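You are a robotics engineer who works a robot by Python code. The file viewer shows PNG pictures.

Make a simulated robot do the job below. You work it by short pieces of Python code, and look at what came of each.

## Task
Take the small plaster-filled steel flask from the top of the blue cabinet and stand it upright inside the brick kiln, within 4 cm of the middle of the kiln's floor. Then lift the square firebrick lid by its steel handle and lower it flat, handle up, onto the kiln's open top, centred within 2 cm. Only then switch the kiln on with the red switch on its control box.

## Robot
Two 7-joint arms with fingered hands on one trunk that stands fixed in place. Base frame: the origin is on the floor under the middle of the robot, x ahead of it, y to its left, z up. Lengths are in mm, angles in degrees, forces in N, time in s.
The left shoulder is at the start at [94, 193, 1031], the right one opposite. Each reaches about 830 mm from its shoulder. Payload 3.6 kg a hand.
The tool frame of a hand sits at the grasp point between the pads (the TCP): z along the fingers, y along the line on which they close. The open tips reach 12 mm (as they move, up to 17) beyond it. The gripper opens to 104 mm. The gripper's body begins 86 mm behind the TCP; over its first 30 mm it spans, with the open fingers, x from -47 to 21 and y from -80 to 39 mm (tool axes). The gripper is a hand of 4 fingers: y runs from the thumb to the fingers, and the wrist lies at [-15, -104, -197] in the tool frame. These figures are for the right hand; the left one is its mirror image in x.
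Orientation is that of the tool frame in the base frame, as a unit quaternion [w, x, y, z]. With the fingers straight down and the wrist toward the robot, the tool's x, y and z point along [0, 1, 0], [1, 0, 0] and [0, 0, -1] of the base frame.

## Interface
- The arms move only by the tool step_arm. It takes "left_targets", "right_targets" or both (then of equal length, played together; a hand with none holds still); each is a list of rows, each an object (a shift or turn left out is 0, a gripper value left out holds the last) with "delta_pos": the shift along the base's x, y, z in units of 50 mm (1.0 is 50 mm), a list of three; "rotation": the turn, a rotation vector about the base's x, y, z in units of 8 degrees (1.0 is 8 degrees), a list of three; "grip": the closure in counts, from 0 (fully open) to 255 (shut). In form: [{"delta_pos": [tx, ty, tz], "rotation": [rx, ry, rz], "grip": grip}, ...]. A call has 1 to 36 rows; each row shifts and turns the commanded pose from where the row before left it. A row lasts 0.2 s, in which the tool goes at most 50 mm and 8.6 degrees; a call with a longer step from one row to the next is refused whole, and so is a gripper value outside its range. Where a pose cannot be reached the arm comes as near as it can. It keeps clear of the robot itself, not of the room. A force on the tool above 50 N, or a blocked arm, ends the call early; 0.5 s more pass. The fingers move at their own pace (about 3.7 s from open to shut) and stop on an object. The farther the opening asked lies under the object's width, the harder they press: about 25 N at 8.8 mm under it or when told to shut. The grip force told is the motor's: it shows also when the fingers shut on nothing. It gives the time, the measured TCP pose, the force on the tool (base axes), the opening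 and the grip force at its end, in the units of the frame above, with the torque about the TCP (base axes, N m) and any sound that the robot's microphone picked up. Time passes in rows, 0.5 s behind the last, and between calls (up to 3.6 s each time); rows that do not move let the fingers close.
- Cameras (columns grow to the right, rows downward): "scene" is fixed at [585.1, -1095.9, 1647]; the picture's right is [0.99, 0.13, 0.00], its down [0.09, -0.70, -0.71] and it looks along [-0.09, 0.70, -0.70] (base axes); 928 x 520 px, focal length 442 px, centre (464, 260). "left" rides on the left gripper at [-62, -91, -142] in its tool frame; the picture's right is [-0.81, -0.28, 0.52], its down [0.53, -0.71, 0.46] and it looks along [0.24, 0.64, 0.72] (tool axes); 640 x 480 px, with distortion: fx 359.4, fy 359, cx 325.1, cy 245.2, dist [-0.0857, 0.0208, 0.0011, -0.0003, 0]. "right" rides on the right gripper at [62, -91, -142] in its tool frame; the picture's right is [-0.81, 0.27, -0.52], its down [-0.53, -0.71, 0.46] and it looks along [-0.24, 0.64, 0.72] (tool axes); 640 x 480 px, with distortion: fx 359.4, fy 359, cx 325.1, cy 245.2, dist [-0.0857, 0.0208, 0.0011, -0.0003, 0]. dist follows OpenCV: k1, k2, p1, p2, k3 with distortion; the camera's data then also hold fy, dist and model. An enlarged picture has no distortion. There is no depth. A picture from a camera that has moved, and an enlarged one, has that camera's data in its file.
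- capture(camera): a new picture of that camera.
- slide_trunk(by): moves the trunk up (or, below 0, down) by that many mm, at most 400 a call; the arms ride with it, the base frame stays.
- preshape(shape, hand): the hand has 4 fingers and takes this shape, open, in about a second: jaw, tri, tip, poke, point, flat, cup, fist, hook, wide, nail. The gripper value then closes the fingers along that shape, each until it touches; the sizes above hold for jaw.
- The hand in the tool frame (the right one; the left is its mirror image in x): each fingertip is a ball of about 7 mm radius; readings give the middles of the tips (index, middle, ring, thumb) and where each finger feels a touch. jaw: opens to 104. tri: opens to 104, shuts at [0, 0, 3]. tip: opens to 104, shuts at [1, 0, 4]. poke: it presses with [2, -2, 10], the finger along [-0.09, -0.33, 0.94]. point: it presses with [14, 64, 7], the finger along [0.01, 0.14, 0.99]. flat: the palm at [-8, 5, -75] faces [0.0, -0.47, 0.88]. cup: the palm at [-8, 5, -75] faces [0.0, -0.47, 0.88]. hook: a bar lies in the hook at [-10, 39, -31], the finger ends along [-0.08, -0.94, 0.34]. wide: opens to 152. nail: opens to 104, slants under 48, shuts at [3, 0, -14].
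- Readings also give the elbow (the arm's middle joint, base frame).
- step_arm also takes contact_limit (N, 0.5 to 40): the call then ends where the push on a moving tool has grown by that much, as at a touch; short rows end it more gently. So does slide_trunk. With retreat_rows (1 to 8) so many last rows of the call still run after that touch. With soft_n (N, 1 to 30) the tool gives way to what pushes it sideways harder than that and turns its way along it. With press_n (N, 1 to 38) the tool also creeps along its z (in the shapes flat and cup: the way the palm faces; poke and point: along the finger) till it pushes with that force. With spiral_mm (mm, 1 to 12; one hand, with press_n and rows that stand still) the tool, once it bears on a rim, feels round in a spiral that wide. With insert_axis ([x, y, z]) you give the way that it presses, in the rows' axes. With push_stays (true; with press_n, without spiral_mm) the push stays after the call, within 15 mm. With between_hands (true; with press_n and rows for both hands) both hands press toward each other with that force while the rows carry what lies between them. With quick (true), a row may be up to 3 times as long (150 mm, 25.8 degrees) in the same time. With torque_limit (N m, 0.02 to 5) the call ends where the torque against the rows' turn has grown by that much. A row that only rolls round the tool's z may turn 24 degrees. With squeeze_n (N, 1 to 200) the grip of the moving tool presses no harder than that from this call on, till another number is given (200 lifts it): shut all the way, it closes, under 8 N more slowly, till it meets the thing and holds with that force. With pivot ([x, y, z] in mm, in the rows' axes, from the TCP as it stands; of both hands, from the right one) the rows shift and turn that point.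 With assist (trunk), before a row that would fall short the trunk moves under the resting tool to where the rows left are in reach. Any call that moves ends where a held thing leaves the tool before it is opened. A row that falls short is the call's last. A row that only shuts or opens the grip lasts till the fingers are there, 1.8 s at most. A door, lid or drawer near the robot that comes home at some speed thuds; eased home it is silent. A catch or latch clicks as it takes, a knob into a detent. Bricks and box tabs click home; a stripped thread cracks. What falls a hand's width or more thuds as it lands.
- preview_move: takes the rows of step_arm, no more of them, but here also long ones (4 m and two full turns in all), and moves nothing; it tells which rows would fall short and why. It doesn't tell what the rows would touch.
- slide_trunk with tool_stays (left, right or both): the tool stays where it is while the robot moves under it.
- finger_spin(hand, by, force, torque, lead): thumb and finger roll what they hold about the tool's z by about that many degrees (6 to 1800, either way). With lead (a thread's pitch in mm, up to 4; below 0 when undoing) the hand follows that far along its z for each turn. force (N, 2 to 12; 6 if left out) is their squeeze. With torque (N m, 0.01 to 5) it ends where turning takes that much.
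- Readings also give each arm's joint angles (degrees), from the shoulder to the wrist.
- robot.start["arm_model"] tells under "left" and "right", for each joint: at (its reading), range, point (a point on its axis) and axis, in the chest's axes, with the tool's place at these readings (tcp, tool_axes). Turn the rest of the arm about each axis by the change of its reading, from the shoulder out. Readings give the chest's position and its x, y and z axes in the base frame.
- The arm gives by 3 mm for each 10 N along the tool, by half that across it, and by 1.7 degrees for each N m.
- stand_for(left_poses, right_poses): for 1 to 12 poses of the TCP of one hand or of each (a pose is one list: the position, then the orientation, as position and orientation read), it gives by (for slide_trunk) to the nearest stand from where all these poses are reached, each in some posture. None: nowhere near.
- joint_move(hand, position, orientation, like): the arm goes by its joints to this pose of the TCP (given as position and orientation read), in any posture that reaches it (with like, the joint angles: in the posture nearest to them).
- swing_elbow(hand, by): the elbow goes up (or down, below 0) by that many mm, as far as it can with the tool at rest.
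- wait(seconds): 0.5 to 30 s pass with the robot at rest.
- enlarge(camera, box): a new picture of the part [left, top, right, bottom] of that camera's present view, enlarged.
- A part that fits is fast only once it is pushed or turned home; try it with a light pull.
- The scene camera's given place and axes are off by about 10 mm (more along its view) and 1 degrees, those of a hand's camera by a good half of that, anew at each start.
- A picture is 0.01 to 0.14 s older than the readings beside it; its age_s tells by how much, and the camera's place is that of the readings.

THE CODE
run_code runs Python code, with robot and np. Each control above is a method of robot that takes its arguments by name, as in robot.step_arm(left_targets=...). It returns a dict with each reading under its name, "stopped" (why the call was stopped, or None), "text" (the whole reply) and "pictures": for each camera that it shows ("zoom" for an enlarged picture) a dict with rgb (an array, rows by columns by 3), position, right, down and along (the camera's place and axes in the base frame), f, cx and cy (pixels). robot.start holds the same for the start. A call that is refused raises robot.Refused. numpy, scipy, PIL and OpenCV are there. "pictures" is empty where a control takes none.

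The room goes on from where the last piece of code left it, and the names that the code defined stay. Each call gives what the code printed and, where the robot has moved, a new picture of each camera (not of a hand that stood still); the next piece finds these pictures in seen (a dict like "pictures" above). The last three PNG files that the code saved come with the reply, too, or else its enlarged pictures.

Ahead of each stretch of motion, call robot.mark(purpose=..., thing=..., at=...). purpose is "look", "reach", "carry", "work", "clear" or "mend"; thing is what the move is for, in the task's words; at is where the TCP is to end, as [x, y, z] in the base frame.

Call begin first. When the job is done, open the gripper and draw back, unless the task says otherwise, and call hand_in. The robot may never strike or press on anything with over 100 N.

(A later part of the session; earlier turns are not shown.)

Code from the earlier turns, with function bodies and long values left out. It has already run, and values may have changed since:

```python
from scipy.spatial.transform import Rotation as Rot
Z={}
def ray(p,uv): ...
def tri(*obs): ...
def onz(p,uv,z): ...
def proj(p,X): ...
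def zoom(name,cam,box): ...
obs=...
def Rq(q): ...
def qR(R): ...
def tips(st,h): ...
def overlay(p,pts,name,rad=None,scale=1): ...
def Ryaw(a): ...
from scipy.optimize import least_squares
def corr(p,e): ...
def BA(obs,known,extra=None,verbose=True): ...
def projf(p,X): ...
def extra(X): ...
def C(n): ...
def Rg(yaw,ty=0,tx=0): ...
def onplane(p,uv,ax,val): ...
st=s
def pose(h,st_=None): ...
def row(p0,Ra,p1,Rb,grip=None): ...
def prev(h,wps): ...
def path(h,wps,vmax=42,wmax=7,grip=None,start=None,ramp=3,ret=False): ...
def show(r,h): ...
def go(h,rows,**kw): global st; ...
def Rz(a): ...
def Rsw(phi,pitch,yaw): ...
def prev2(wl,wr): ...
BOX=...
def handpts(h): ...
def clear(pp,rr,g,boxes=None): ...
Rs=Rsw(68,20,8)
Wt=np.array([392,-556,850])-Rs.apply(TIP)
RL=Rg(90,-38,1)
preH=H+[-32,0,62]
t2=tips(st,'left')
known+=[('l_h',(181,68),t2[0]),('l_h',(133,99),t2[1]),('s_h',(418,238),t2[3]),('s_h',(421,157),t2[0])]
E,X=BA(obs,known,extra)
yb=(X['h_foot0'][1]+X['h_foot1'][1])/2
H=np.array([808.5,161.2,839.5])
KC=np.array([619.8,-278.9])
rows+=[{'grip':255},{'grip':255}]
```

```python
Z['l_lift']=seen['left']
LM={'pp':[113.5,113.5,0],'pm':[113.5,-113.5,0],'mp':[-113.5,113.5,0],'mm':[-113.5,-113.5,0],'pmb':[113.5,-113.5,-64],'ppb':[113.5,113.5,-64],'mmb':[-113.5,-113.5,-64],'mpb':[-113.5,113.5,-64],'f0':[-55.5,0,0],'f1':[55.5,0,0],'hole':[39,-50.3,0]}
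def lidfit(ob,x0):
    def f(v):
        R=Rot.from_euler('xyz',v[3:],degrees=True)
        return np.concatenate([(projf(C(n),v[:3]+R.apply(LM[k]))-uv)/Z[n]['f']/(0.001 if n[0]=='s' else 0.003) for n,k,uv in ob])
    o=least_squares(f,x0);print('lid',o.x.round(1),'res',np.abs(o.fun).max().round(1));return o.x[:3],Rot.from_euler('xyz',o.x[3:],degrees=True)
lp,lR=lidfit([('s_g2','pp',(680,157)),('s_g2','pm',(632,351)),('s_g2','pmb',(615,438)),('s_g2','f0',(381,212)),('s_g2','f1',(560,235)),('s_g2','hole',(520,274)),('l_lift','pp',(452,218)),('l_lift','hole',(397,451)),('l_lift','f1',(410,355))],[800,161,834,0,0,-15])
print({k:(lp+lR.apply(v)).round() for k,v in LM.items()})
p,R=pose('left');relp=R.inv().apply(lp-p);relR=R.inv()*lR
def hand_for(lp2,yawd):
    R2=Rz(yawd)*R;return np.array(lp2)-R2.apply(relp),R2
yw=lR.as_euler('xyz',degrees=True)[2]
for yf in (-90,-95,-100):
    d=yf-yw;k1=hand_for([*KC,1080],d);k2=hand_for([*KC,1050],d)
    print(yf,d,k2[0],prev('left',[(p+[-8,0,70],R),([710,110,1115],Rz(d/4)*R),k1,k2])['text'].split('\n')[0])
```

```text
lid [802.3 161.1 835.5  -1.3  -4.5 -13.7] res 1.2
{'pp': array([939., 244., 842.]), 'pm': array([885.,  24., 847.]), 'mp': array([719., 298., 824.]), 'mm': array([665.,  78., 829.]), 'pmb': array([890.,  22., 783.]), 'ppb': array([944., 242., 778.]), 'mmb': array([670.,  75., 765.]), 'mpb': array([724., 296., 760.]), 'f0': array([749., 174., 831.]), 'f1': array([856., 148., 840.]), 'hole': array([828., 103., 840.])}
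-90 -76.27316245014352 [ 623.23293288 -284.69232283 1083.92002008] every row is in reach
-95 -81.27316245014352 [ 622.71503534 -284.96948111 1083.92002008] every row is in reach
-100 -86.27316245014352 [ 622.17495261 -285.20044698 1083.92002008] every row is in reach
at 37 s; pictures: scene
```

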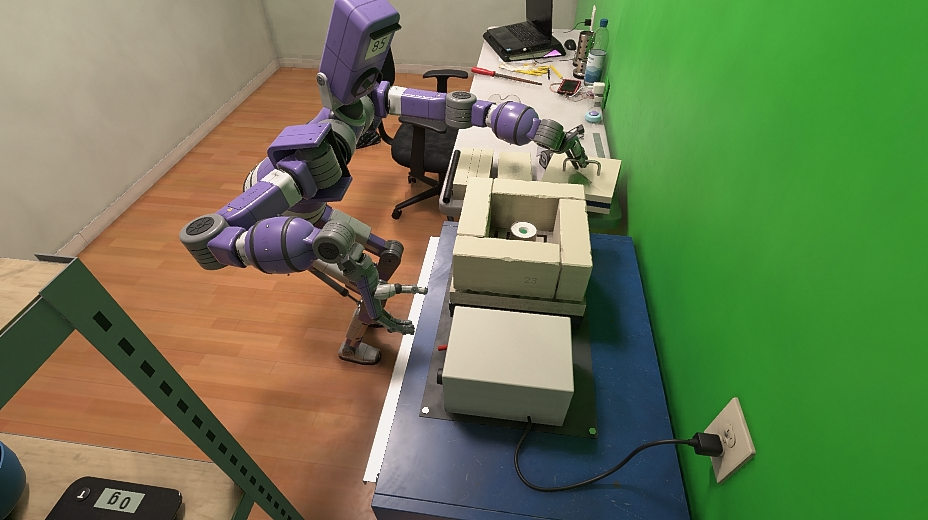

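```python
d=-90-yw;k1=hand_for([*KC,1088],d)
rows,pp,rr=path('left',[(p+[-6,0,62],R),([755,150,1055],Rz(d*.08)*R),([690,60,1126],Rz(d*.3)*R),k1],vmax=27,wmax=4.5,ramp=4,ret=True)
g=np.array([relp+relR.apply([x,y,z]) for x in np.linspace(-113.5,113.5,7) for y in np.linspace(-113.5,113.5,7) for z in (0,-64)])
B2=dict(BOX);B2['bricks']=([380,40,700],[520,300,858]);B2['flat']=([530,40,700],[652,300,806])
cl=clear(pp,rr,g,B2);print(len(rows),cl,clear(pp[:1],rr[:1],g,B2))
pv=robot.preview_move(left_targets=rows);print(pv['text'])
if pv['text'].startswith('every') and min(cl.values())>=10 and cl['kiln']>18:
    robot.mark(purpose='carry',thing='firebrick lid',at=[623,-285,1087])
    r=go('left',rows)
    zoom('s_k3','scene',[450,130,610,290])
```

```text
30 {'kiln': 22, 'box': 154, 'cab': 92, 'lever': 247, 'knob': 279, 'wall': 11, 'bricks': 123, 'flat': 16} {'kiln': 170, 'box': 550, 'cab': 92, 'lever': 642, 'knob': 699, 'wall': 11, 'bricks': 145, 'flat': 18}
every row is in reach
left fingertips at the last pose, as now bent (base frame): [[629.0, -294.0, 1123.0], [620.0, -279.0, 1115.0], [615.0, -266.0, 1107.0], [618.0, -287.0, 1120.0]]
time: 44.1
left_position: [622.3, -285.5, 1121.6]
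left_orientation: [0.249, 0.585, 0.743, -0.209]
left_ft_force: [-0.6, -0.5, -17.1]
left_ft_torque: [-0.09, -0.02, 0.0]
left_finger_gap: 0.0
left_finger_force: 24.6
left_shape: jaw
left_fingertips: [[-7.3, 3.7, 4.5], [11.4, -1.2, 0.9], [24.9, -3.9, -1.4], [2.4, -5.4, 0.9]]
left_touch: [[-6.7, 3.5, -4.9], -, [29.4, 12.5, -29.6], [0.6, -4.1, -4.8]]
left_joint angles: [156.1, -23.1, -87.4, 32.3, 85.8, -65.3, 88.3]
left_elbow: [332.6, 42.1, 1171.6]
right_position: [405.9, -517.3, 899.1]
right_orientation: [-0.352, 0.712, -0.409, 0.449]
right_ft_force: [-0.8, 0.4, 0.4]
right_ft_torque: [-0.04, 0.0, -0.01]
right_finger_gap: 85.8
right_finger_force: 0.0
right_shape: jaw
right_fingertips: [[5.6, 49.2, 3.8], [-10.9, 48.4, 3.6], [-28.1, 49.0, -0.2], [-0.5, -49.2, 3.1]]
right_joint angles: [135.6, 121.1, -90.9, 124.5, -101.7, 63.6, -16.5]
right_elbow: [-40.4, -477.0, 1009.9]
left joints allow a turn about the tool's z of: [90.0, 0.0]
trunk travel left (down, up): [-259.0, 277.0]
chest position: [78.2, -1.5, 1045.5]
chest axes: [[0.8066, 0.0004, -0.5911], [0.0, 1.0, 0.0006], [0.5911, -0.0005, 0.8066]]
at 44 s; pictures: scene, left, 457_zoom.png
```

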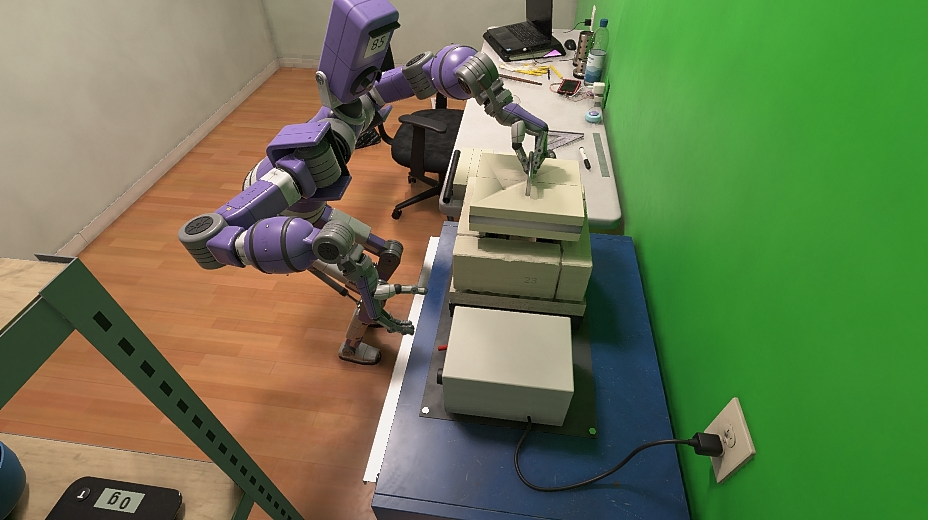

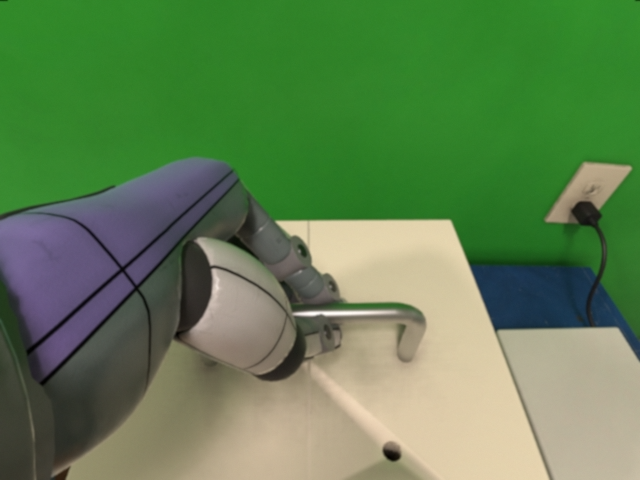

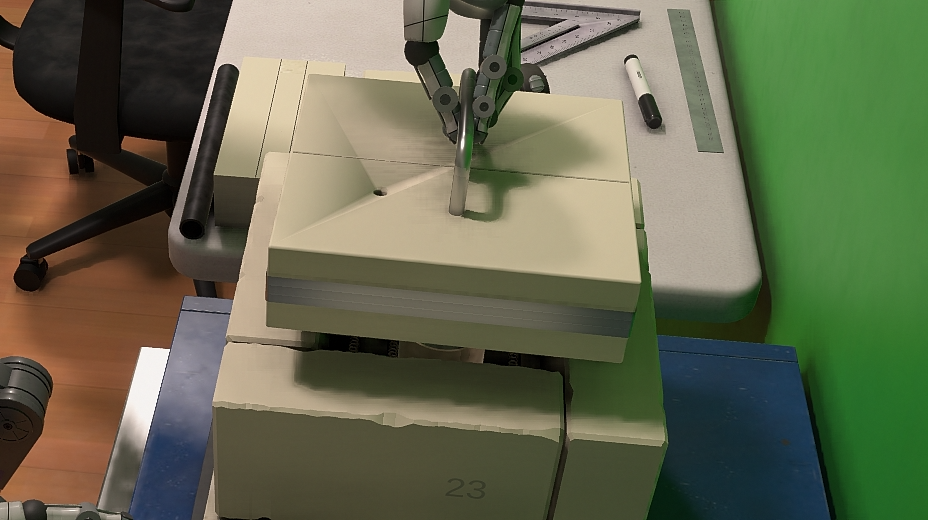

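```python
Z['l_ov']=seen['left']
lp,lR=lidfit([('s_k3','pp',(641,283)),('s_k3','pm',(268,248)),('s_k3','mm',(308,74)),('s_k3','mp',(622,100)),('s_k3','ppb',(623,362)),('s_k3','pmb',(266,326)),('s_k3','f1',(456,212)),('s_k3','hole',(380,192)),('l_ov','pp',(451,220)),('l_ov','hole',(392,451)),('l_ov','f1',(405,356))],[620,-279,1088,0,0,-90])
print({k:(lp+lR.apply(v)).round() for k,v in LM.items()},'bottom centre',lp+lR.apply([0,0,-64]),'bar',lp+lR.apply([0,0,46]))
```

```text
lid [ 6.206e+02 -2.764e+02  1.086e+03 -8.000e-01 -3.300e+00 -9.050e+01] res 1.7
{'pp': array([ 733., -391., 1091.]), 'pm': array([ 506., -389., 1094.]), 'mp': array([ 735., -164., 1078.]), 'mm': array([ 508., -162., 1081.]), 'pmb': array([ 505., -392., 1030.]), 'ppb': array([ 732., -395., 1027.]), 'mmb': array([ 507., -166., 1017.]), 'mpb': array([ 734., -168., 1014.]), 'f0': array([ 621., -221., 1083.]), 'f1': array([ 620., -332., 1089.]), 'hole': array([ 570., -315., 1089.])} bottom centre [ 619.67819537 -280.05298124 1022.15220563] bar [ 621.27373036 -273.74933116 1131.95984773]
at 44 s; pictures: none, as the robot has not moved
```

```python
rows=[{'delta_pos':[0,0,-d/50]} for d in (3,5,5,5,4,3)]+[{'delta_pos':[-0.25/50,-0.9/50,-1.6/50]}]*5+[{'delta_pos':[0,0,-1.5/50]}]*6
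r=go('left',rows,contact_limit=17)
zoom('s_k4','scene',[450,130,610,290])
```

```text
time: 48.1
left_position: [620.8, -287.6, 1089.4]
left_orientation: [0.251, 0.585, 0.743, -0.207]
left_ft_force: [-0.9, 0.6, -11.6]
left_ft_torque: [-0.04, -0.03, 0.03]
left_finger_gap: 0.0
left_finger_force: 25.2
left_shape: jaw
left_fingertips: [[-7.4, 3.7, 3.2], [10.5, -1.3, 2.4], [26.4, -5.0, -1.8], [2.5, -3.9, 2.0]]
left_touch: [[-7.0, 3.0, -5.6], -, [29.0, 14.1, -33.8], [-0.1, -3.8, -4.6]]
left_joint angles: [154.3, -19.9, -90.9, 41.7, 83.5, -62.7, 95.5]
left_elbow: [346.2, 60.7, 1163.5]
right_position: [405.5, -517.0, 899.5]
right_orientation: [-0.351, 0.712, -0.41, 0.45]
right_ft_force: [0.4, -0.4, 0.5]
right_ft_torque: [0.0, 0.04, -0.01]
right_finger_gap: 85.8
right_finger_force: 0.0
right_shape: jaw
right_fingertips: [[5.6, 49.2, 3.8], [-10.9, 48.4, 3.6], [-28.1, 49.0, -0.2], [-0.5, -49.2, 3.1]]
right_joint angles: [135.7, 121.1, -90.3, 124.5, -101.3, 64.0, -16.6]
right_elbow: [-40.4, -475.8, 1008.4]
left joints allow a turn about the tool's z of: [60.0, 0.0]
trunk travel left (down, up): [-259.0, 278.0]
chest position: [79.2, -0.7, 1043.4]
chest axes: [[0.8052, 0.0002, -0.593], [0.0, 1.0, 0.0003], [0.593, -0.0002, 0.8052]]
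stopped in row 17 (left hand): the force on the tool changed by as much as was asked; the commanded pose now lies on the row's line, as far along as the tool got
at 48 s; pictures: scene, left, 460_zoom.png
```

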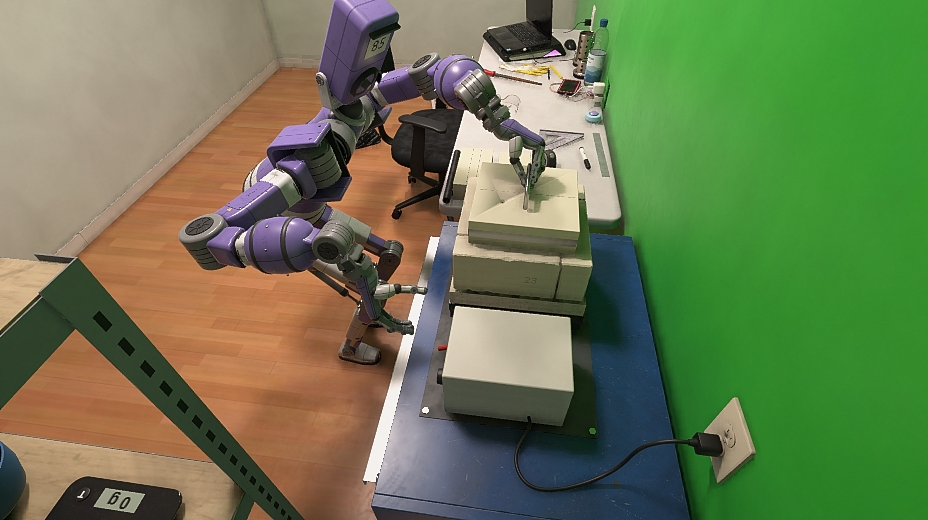

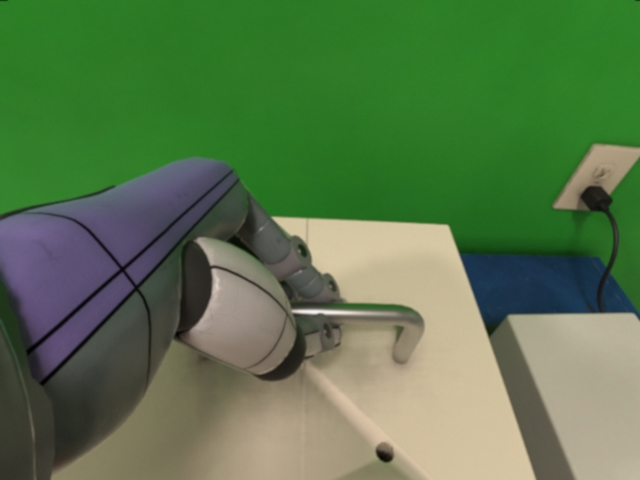

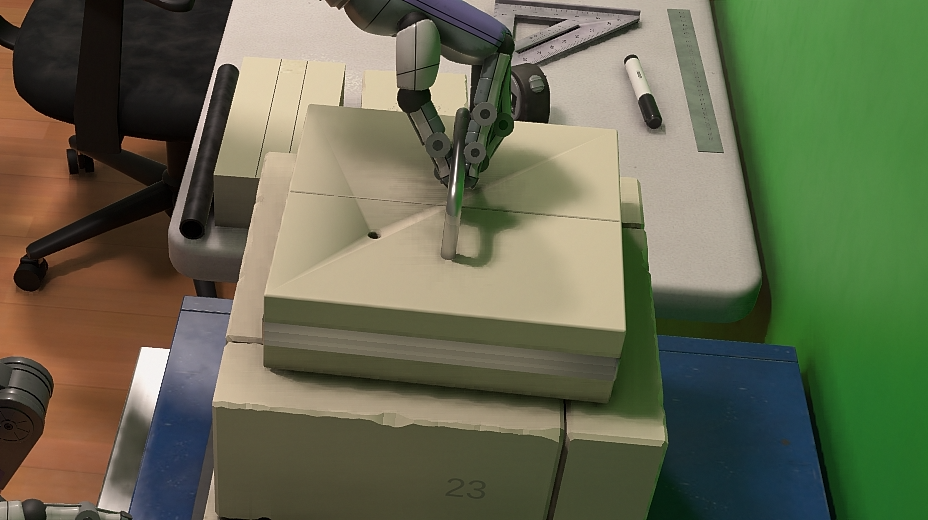

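```python
Z['l_set']=seen['left']
lp,lR=lidfit([('s_k4','pp',(626,331)),('s_k4','pm',(264,295)),('s_k4','mm',(309,104)),('s_k4','mp',(617,130)),('s_k4','ppb',(609,404)),('s_k4','pmb',(263,367)),('s_k4','f1',(448,256)),('s_k4','hole',(374,235)),('l_set','pp',(448,225)),('l_set','hole',(385,452)),('l_set','f1',(401,357))],[620,-279,1053,0,0,-90])
print(lp.round(1))
```

```text
lid [ 6.196e+02 -2.768e+02  1.054e+03 -3.000e-01 -0.000e+00 -9.140e+01] res 1.1
[ 619.6 -276.8 1054. ]
at 48 s; pictures: none, as the robot has not moved
```

```python
p,R=pose('left');end=np.array([490,-70,1190.])
p1=p+[0,0,-2.5]
back=path('left',[(p1-R.apply([0,0,55]),R),(end,R)],start=(p1,R),vmax=38)
for q in back[3:]: q['grip']=0
rows=[{'delta_pos':[0,0,-2.5/50]},{'grip':120},{'grip':120}]
pv=robot.preview_move(left_targets=rows+back);print(pv['text'])
if pv['text'].startswith('every'):
    robot.mark(purpose='clear',thing='firebrick lid',at=[float(a) for a in end])
    r=go('left',rows+back)
    zoom('s_k5','scene',[450,130,610,290])
```

```text
every row is in reach
left fingertips at the last pose, as now bent (base frame): [[496.0, -77.0, 1189.0], [487.0, -64.0, 1180.0], [480.0, -51.0, 1174.0], [486.0, -71.0, 1186.0]]
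time: 53.4
left_position: [488.5, -70.7, 1186.3]
left_orientation: [0.252, 0.586, 0.742, -0.206]
left_ft_force: [-0.1, 0.3, 0.6]
left_ft_torque: [-0.01, -0.01, 0.0]
left_finger_gap: 98.2
left_finger_force: 0.1
left_shape: jaw
left_fingertips: [[-6.9, 57.6, 2.7], [10.8, 59.2, 3.5], [27.2, 59.5, 1.5], [0.0, -59.5, 1.8]]
left_joint angles: [154.0, 21.1, -62.4, 99.3, 80.4, -93.0, 107.4]
left_elbow: [356.9, 282.1, 1183.6]
right_position: [405.7, -518.3, 900.2]
right_orientation: [-0.351, 0.712, -0.409, 0.45]
right_ft_force: [0.2, 0.0, -0.1]
right_ft_torque: [-0.02, 0.04, 0.01]
right_finger_gap: 85.8
right_finger_force: 0.0
right_shape: jaw
right_fingertips: [[5.6, 49.2, 3.8], [-10.9, 48.4, 3.6], [-28.1, 49.0, -0.2], [-0.5, -49.2, 3.1]]
right_joint angles: [135.7, 121.1, -90.1, 124.5, -101.2, 64.2, -16.6]
right_elbow: [-40.4, -475.8, 1008.4]
left joints allow a turn about the tool's z of: [180.0, -70.0]
trunk travel left (down, up): [-259.0, 278.0]
chest position: [78.1, -0.2, 1041.6]
chest axes: [[0.8052, 0.0, -0.593], [0.0, 1.0, 0.0], [0.593, 0.0, 0.8052]]
at 53 s; pictures: scene, left, 464_zoom.png
```

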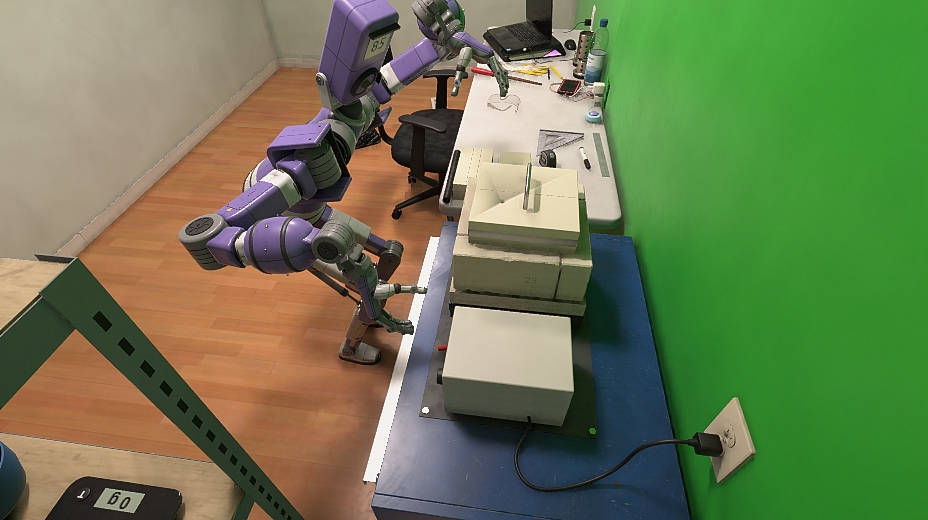

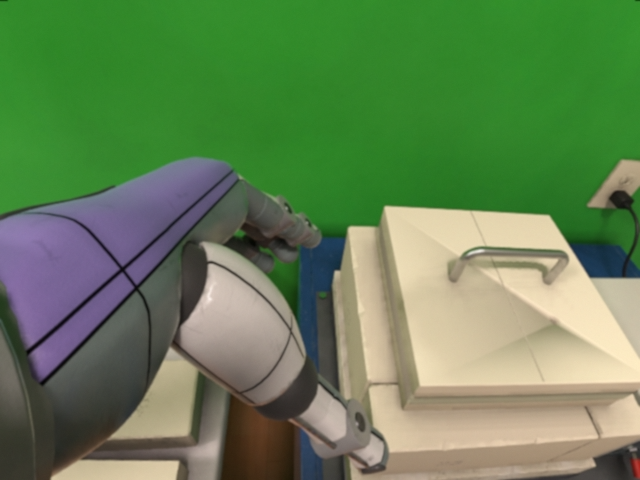

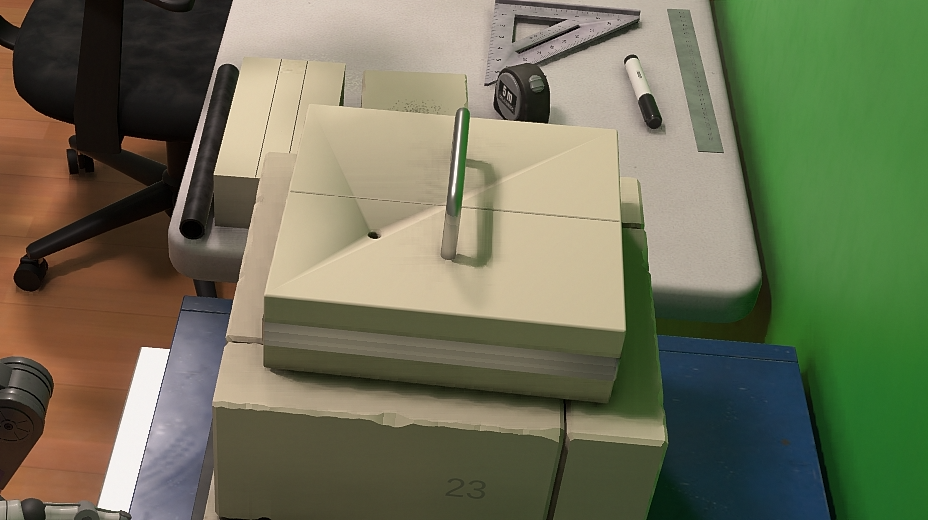

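```python
robot.mark(purpose='reach',thing='red switch',at=[472,-509,848])
r=robot.preshape(shape='point',hand='right');st={**st,**r}
print({k:v for k,v in r.items() if k.startswith('right')})
zoom('r_sw2','right',[215,170,415,330]);zoom('s_sw2','scene',[360,270,480,380]);Z['r_pt']=robot.capture(camera='right')['pictures']['right']
tipS=tri((C('r_sw'),(433,145)),(C('s_sw'),(389,186)));baseS=tri((C('r_sw'),(306,226)),(C('s_sw'),(447,176)))
print(tipS,baseS,'pivot',onplane(C('r_sw'),(262,252),1,baseS[0][1]))
print('plate',onplane(C('r_sw'),(452,348),0,491))
overlay(C('r_sw2'),tips(st,'right'),'a.png',7);overlay(C('s_sw2'),tips(st,'right'),'b.png',7);overlay(C('r_pt'),tips(st,'right'),'c.png',7)
print(tips(st,'right').round())
```

```text
{'right_position': [405.6, -518.3, 900.3], 'right_orientation': [-0.351, 0.712, -0.409, 0.45], 'right_ft_force': [-0.2, -0.1, 1.0], 'right_ft_torque': [0.0, 0.0, -0.01], 'right_finger_gap': 0.1, 'right_finger_force': 0.1, 'right_shape': 'point', 'right_fingertips': [[14.4, 66.4, -2.0], [-10.4, -6.7, -54.2], [-24.2, -10.1, -57.3], [18.6, 33.3, -27.6]], 'right_joint angles': [135.7, 121.1, -90.1, 124.5, -101.2, 64.2, -16.6], 'right_elbow': [-40.4, -475.8, 1008.4]}
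(array([ 455.1, -547. ,  812. ]), [0.6, 0.6]) (array([ 476. , -547.5,  823.3]), [0.1, 0.1]) pivot [ 493.1 -547.5  813.6]
plate [ 491.  -512.7  784.7]
[[ 390. -559.  848.]
 [ 354. -513.  921.]
 [ 349. -500.  920.]
 [ 376. -553.  888.]]
at 55 s; pictures: scene, right, a.png, b.png, c.png
```

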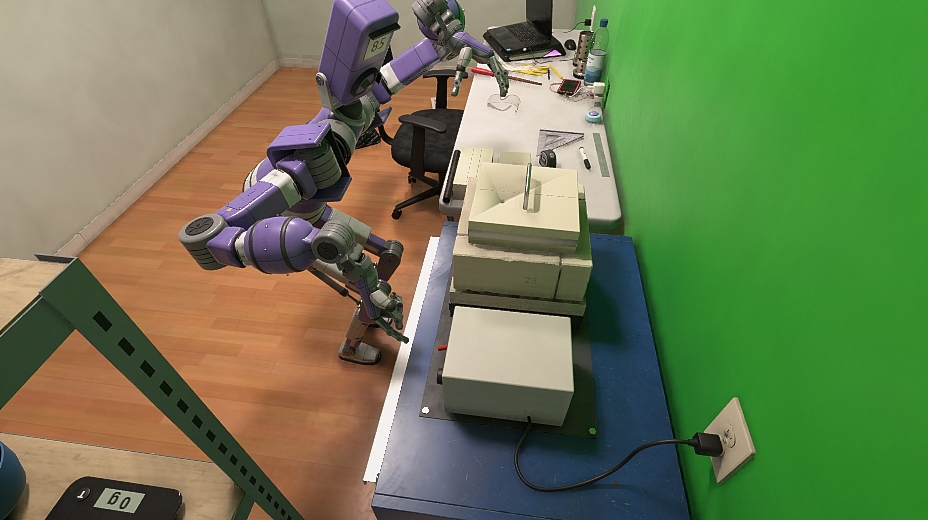

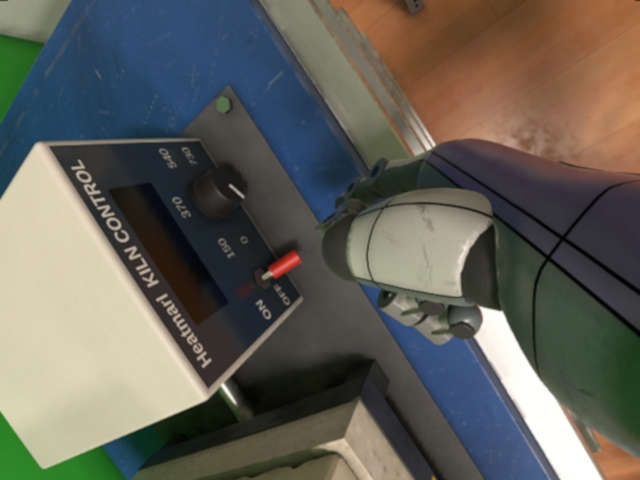

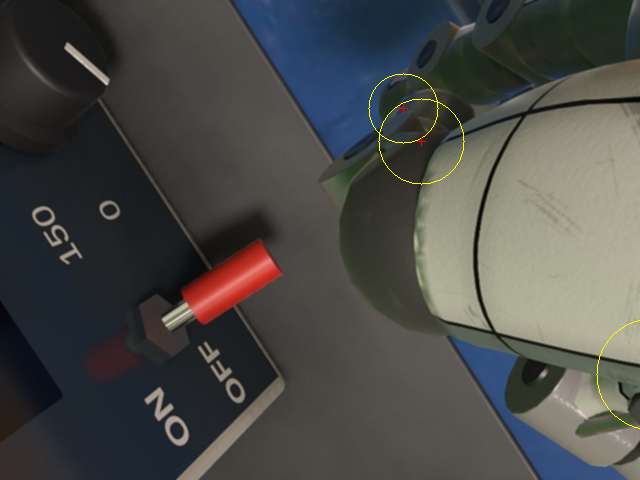

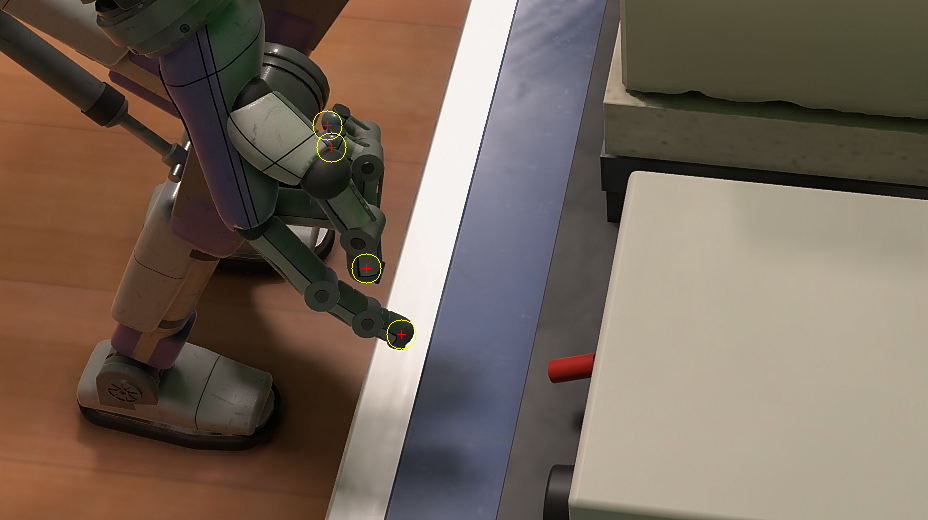

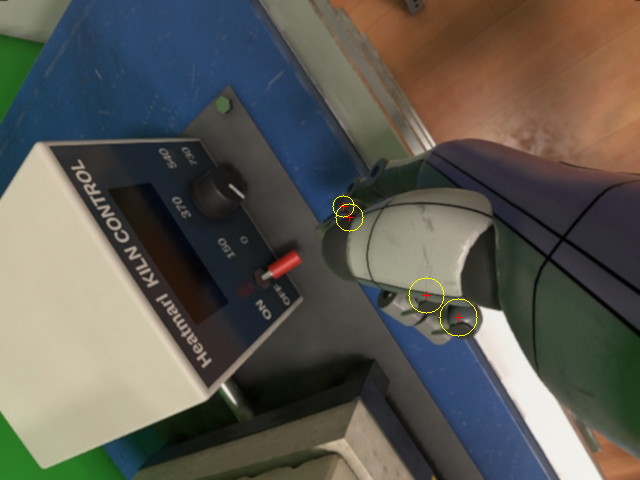

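```python
TIP=np.array(st['right_fingertips'][0]);Rs2=Rsw(68,15,5)
T=lambda t:np.array(t,float)-Rs2.apply(TIP)
rows=path('right',[(T([442,-547.2,798]),Rs2)],vmax=20,ramp=2,start=(Wt,Rs))
pv=robot.preview_move(right_targets=rows+[{'delta_pos':[.4,0,0]},{'delta_pos':[0,0,.6]}]);print(pv['text'])
if pv['text'].startswith('every'):
    robot.mark(purpose='reach',thing='red switch',at=[float(a) for a in T([461,-547.2,797])])
    r=go('right',rows);print(tips(st,'right').round(1))
    zoom('r_sw3','right',[250,140,400,270]);zoom('s_sw3','scene',[400,310,480,380])
```

```text
every row is in reach
right fingertips at the last pose, as now bent (base frame): [[462.0, -548.0, 829.0], [422.0, -501.0, 899.0], [416.0, -487.0, 897.0], [445.0, -541.0, 865.0]]
time: 56.6
left_position: [488.5, -70.7, 1186.3]
left_orientation: [0.252, 0.586, 0.742, -0.206]
left_ft_force: [-0.7, -0.6, -1.2]
left_ft_torque: [0.02, 0.02, -0.01]
left_finger_gap: 98.2
left_finger_force: 0.1
left_shape: jaw
left_fingertips: [[-6.9, 57.6, 2.7], [10.8, 59.2, 3.5], [27.2, 59.5, 1.5], [0.0, -59.5, 1.8]]
left_joint angles: [154.0, 21.1, -62.4, 99.3, 80.4, -93.0, 107.4]
left_elbow: [356.9, 282.1, 1183.6]
right_position: [455.9, -509.0, 851.4]
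right_orientation: [-0.362, 0.678, -0.415, 0.487]
right_ft_force: [0.3, -0.2, -0.8]
right_ft_torque: [-0.02, 0.0, -0.01]
right_finger_gap: 95.7
right_finger_force: 0.0
right_shape: point
right_fingertips: [[12.9, 62.9, 0.4], [-10.3, -6.6, -56.3], [-24.6, -9.6, -63.5], [16.6, 30.5, -27.3]]
right_joint angles: [133.8, 113.6, -102.6, 122.8, -116.7, 49.8, -0.2]
right_elbow: [-2.7, -491.1, 1011.0]
right joints allow a turn about the tool's z of: [290.0, -40.0]
trunk travel left (down, up): [-259.0, 278.0]
chest position: [78.0, -0.2, 1041.6]
chest axes: [[0.8052, 0.0, -0.593], [0.0, 1.0, 0.0], [0.593, 0.0, 0.8052]]
[[ 445.4 -545.5  799.6]
 [ 401.3 -501.9  868.4]
 [ 392.5 -488.2  867.9]
 [ 426.3 -538.6  837.3]]
at 57 s; pictures: scene, right, 473_zoom.png, 474_zoom.png
```

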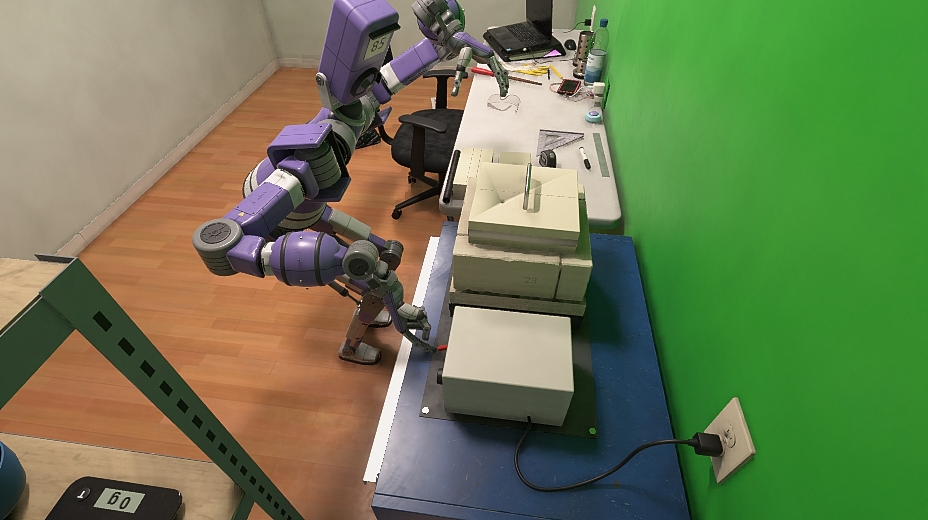

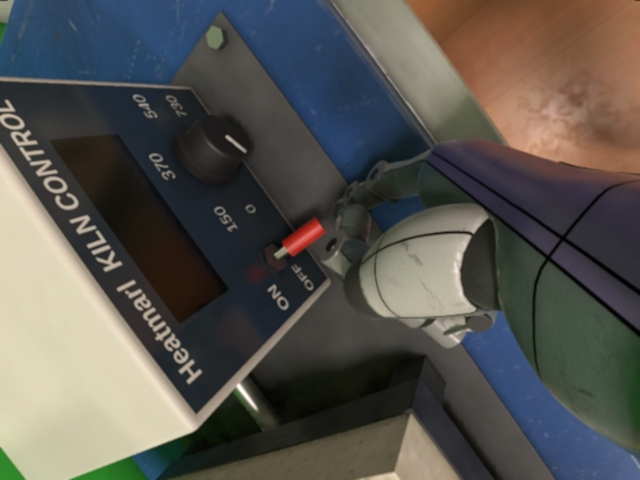

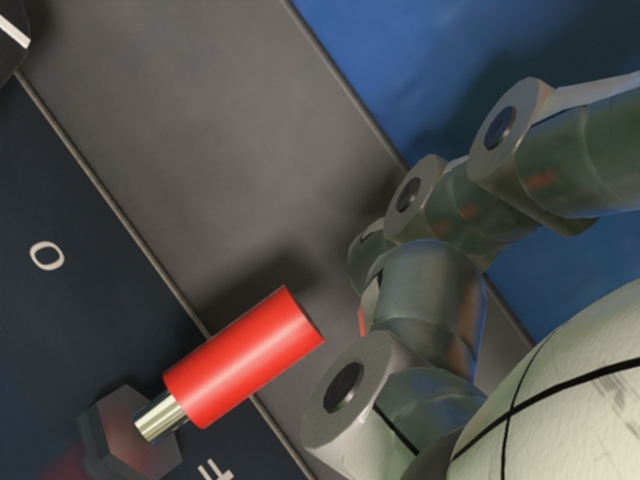

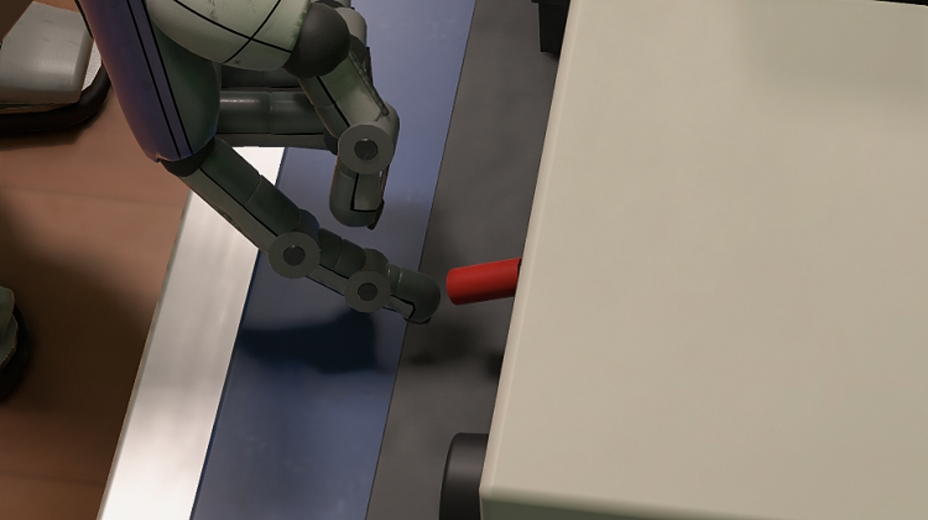

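```python
print('lever tip',tri((C('r_sw3'),(304,313)),(C('s_sw3'),(452,287))))
print('sleeve base',tri((C('r_sw3'),(183,401)),(C('s_sw3'),(520,277))))
print('finger',tri((C('r_sw3'),(386,262)),(C('s_sw3'),(415,296))))
print('reading',tips(st,'right')[0],proj(C('s_sw3'),tips(st,'right')[0]),proj(C('r_sw3'),tips(st,'right')[0]))
print('pivot',tri((C('r_sw3'),(143,428)),(C('r_sw'),(262,252))),'tip',tri((C('r_sw3'),(304,313)),(C('r_sw'),(433,145))))
```

```text
lever tip (array([ 455.2, -545.9,  811.4]), [0.1, 0.1])
sleeve base (array([ 476.5, -546.2,  821.5]), [0.5, 0.5])
finger (array([ 443.1, -544.7,  802.3]), [0.1, 0.1])
reading [ 445.40626084 -545.52504394  799.64304295] [422.4 304.4] [378.2 262.2]
pivot (array([ 504.8, -546.9,  798.2]), [0.0, 0.0]) tip (array([ 469.9, -546.5,  785.9]), [0.1, 0.1])
at 57 s; pictures: none, as the robot has not moved
```

```python
p,R=pose('right')
robot.mark(purpose='work',thing='red switch',at=[float(a) for a in p+[17,-1,24]])
D=[(3,-.5,-3),(5,-.5,-1.5),(5,0,0),(4,0,1)]+[(0,0,3)]*9
r=go('right',[{'delta_pos':[a/50 for a in d]} for d in D],contact_limit=10);print(tips(st,'right').round(1))
zoom('r_sw4','right',[150,140,400,340]);zoom('s_sw4','scene',[400,310,480,380])
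```

```text
time: 59.6
left_position: [488.6, -70.7, 1186.3]
left_orientation: [0.252, 0.586, 0.742, -0.206]
left_ft_force: [-0.3, 0.7, 0.6]
left_ft_torque: [0.02, 0.0, 0.01]
left_finger_gap: 98.2
left_finger_force: 0.0
left_shape: jaw
left_fingertips: [[-6.9, 57.6, 2.7], [10.8, 59.2, 3.5], [27.2, 59.5, 1.5], [0.0, -59.5, 1.8]]
left_joint angles: [154.2, 21.0, -62.3, 99.2, 80.5, -93.1, 107.4]
left_elbow: [356.9, 282.1, 1183.6]
right_position: [472.2, -508.3, 875.0]
right_orientation: [-0.363, 0.677, -0.416, 0.487]
right_ft_force: [0.7, 1.1, -1.4]
right_ft_torque: [0.07, -0.04, 0.01]
right_finger_gap: 0.0
right_finger_force: 0.1
right_shape: point
right_fingertips: [[12.9, 62.9, 0.4], [-10.3, -6.6, -56.3], [-24.6, -9.6, -63.5], [16.6, 30.5, -27.3]]
right_touch: [[16.0, 58.2, 0.5], -, -, -]
right_joint angles: [135.0, 110.6, -98.8, 120.8, -113.2, 54.0, -1.3]
right_elbow: [12.8, -492.7, 1011.7]
right joints allow a turn about the tool's z of: [290.0, -40.0]
trunk travel left (down, up): [-259.0, 278.0]
chest position: [78.8, 0.4, 1041.1]
chest axes: [[0.8046, 0.0, -0.5938], [0.0, 1.0, 0.0], [0.5938, 0.0, 0.8046]]
heard: click
[[ 461.7 -544.7  823.1]
 [ 417.6 -501.1  892. ]
 [ 408.8 -487.5  891.5]
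 [ 442.6 -537.8  860.8]]
at 60 s; pictures: scene, right, 477_zoom.png, 478_zoom.png
```

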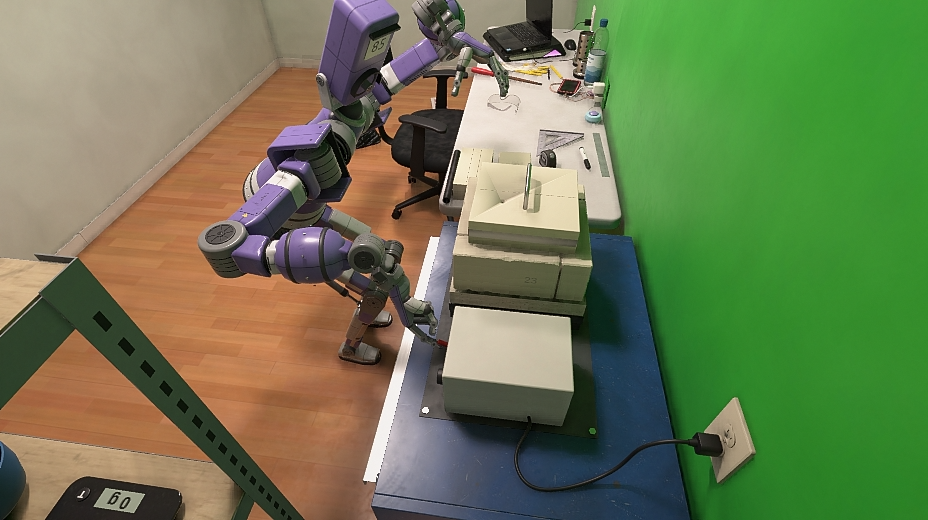

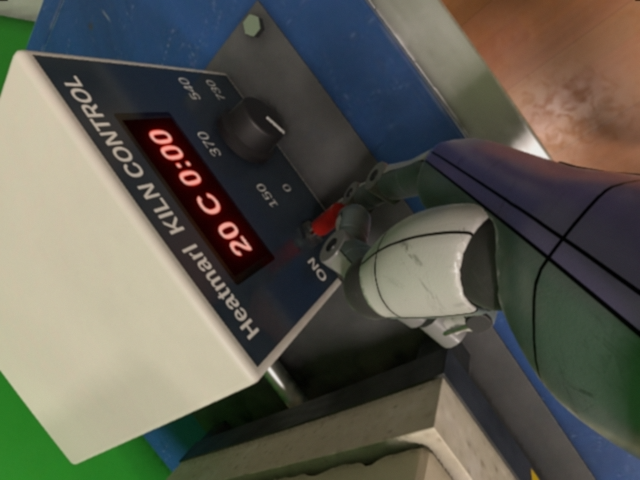

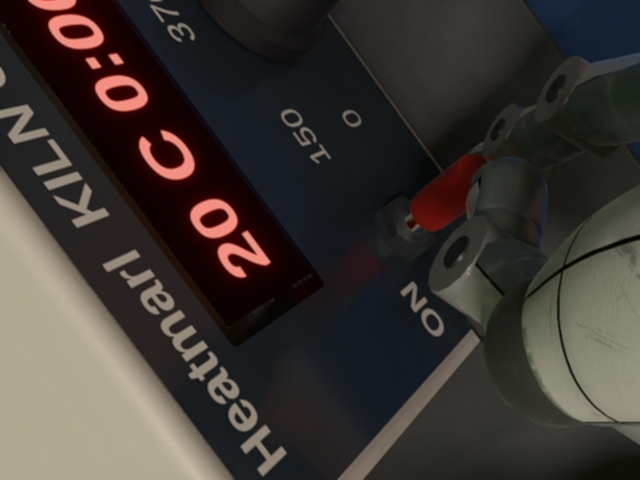

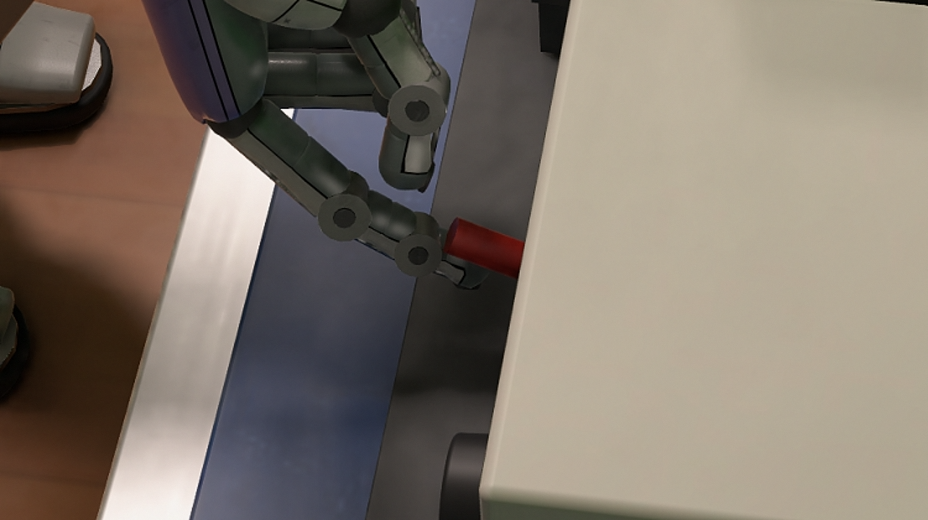

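```python
p,R=pose('right');end=p+[-112,-8,45]
rows=path('right',[(p+[-30,0,-3],R),(end,R)],vmax=28,ramp=2)
pv=robot.preview_move(right_targets=rows);print(pv['text'])
if pv['text'].startswith('every'):
    robot.mark(purpose='clear',thing='red switch',at=[float(a) for a in end])
    r=go('right',rows)
    r=robot.preshape(shape='jaw',hand='right');st={**st,**r};print(r['right_finger_gap'],r['right_fingertips'])
    zoom('r_end','right',[40,100,340,400]);zoom('s_end','scene',[400,130,660,440])
```

```text
every row is in reach
right fingertips at the last pose, as now bent (base frame): [[349.0, -554.0, 869.0], [305.0, -510.0, 938.0], [297.0, -496.0, 937.0], [331.0, -547.0, 906.0]]
time: 61.4
left_position: [488.3, -70.7, 1186.6]
left_orientation: [0.252, 0.586, 0.742, -0.206]
left_ft_force: [-0.7, -0.1, -0.9]
left_ft_torque: [-0.02, -0.02, 0.0]
left_finger_gap: 98.2
left_finger_force: 0.0
left_shape: jaw
left_fingertips: [[-6.9, 57.6, 2.7], [10.8, 59.2, 3.5], [27.2, 59.5, 1.5], [0.0, -59.5, 1.8]]
left_joint angles: [154.1, 21.1, -62.4, 99.2, 80.4, -93.0, 107.4]
left_elbow: [356.9, 282.1, 1183.6]
right_position: [361.2, -516.4, 920.9]
right_orientation: [-0.361, 0.679, -0.415, 0.486]
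right_ft_force: [0.0, 0.1, -0.2]
right_ft_torque: [-0.02, 0.02, 0.01]
right_finger_gap: 0.0
right_finger_force: 0.0
right_shape: point
right_fingertips: [[14.1, 62.9, 0.2], [-10.3, -6.6, -56.3], [-24.6, -9.6, -63.5], [16.6, 30.5, -27.3]]
right_joint angles: [135.9, 132.1, -86.7, 130.9, -98.2, 61.8, -17.8]
right_elbow: [-89.8, -444.1, 1001.3]
right joints allow a turn about the tool's z of: [230.0, -60.0]
trunk travel left (down, up): [-259.0, 278.0]
chest position: [78.0, -0.2, 1041.2]
chest axes: [[0.805, -0.0001, -0.5933], [0.0, 1.0, -0.0001], [0.5933, 0.0001, 0.805]]
96.7 [[5.8, 59.3, 3.5], [-10.8, 54.3, 3.6], [-26.9, 52.0, 2.1], [0.5, -55.1, 1.9]]
at 63 s; pictures: scene, right, 483_zoom.png, 484_zoom.png
```

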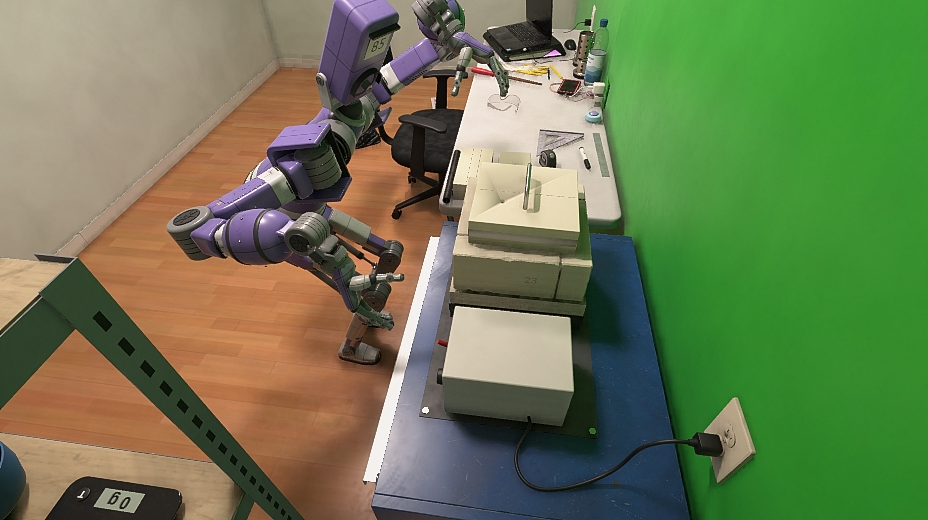

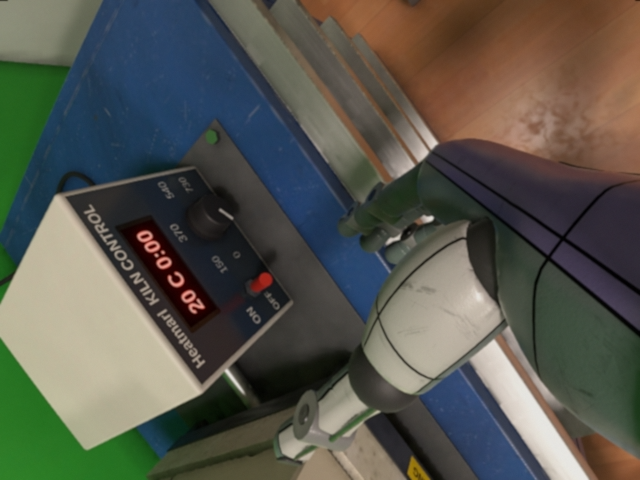

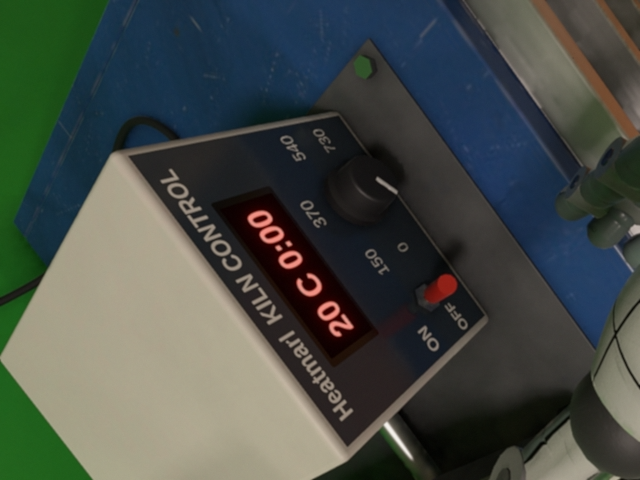

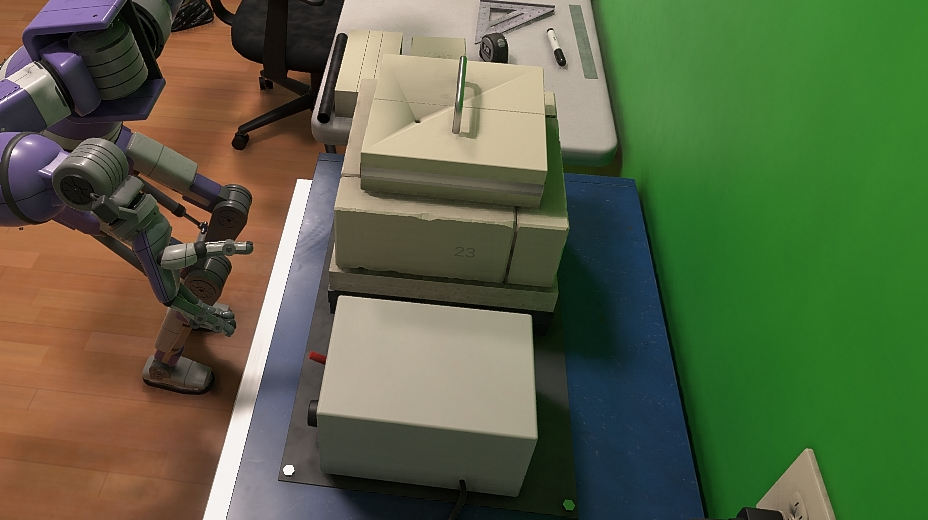

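Request:
hand_in()

```text
Handed in.
```

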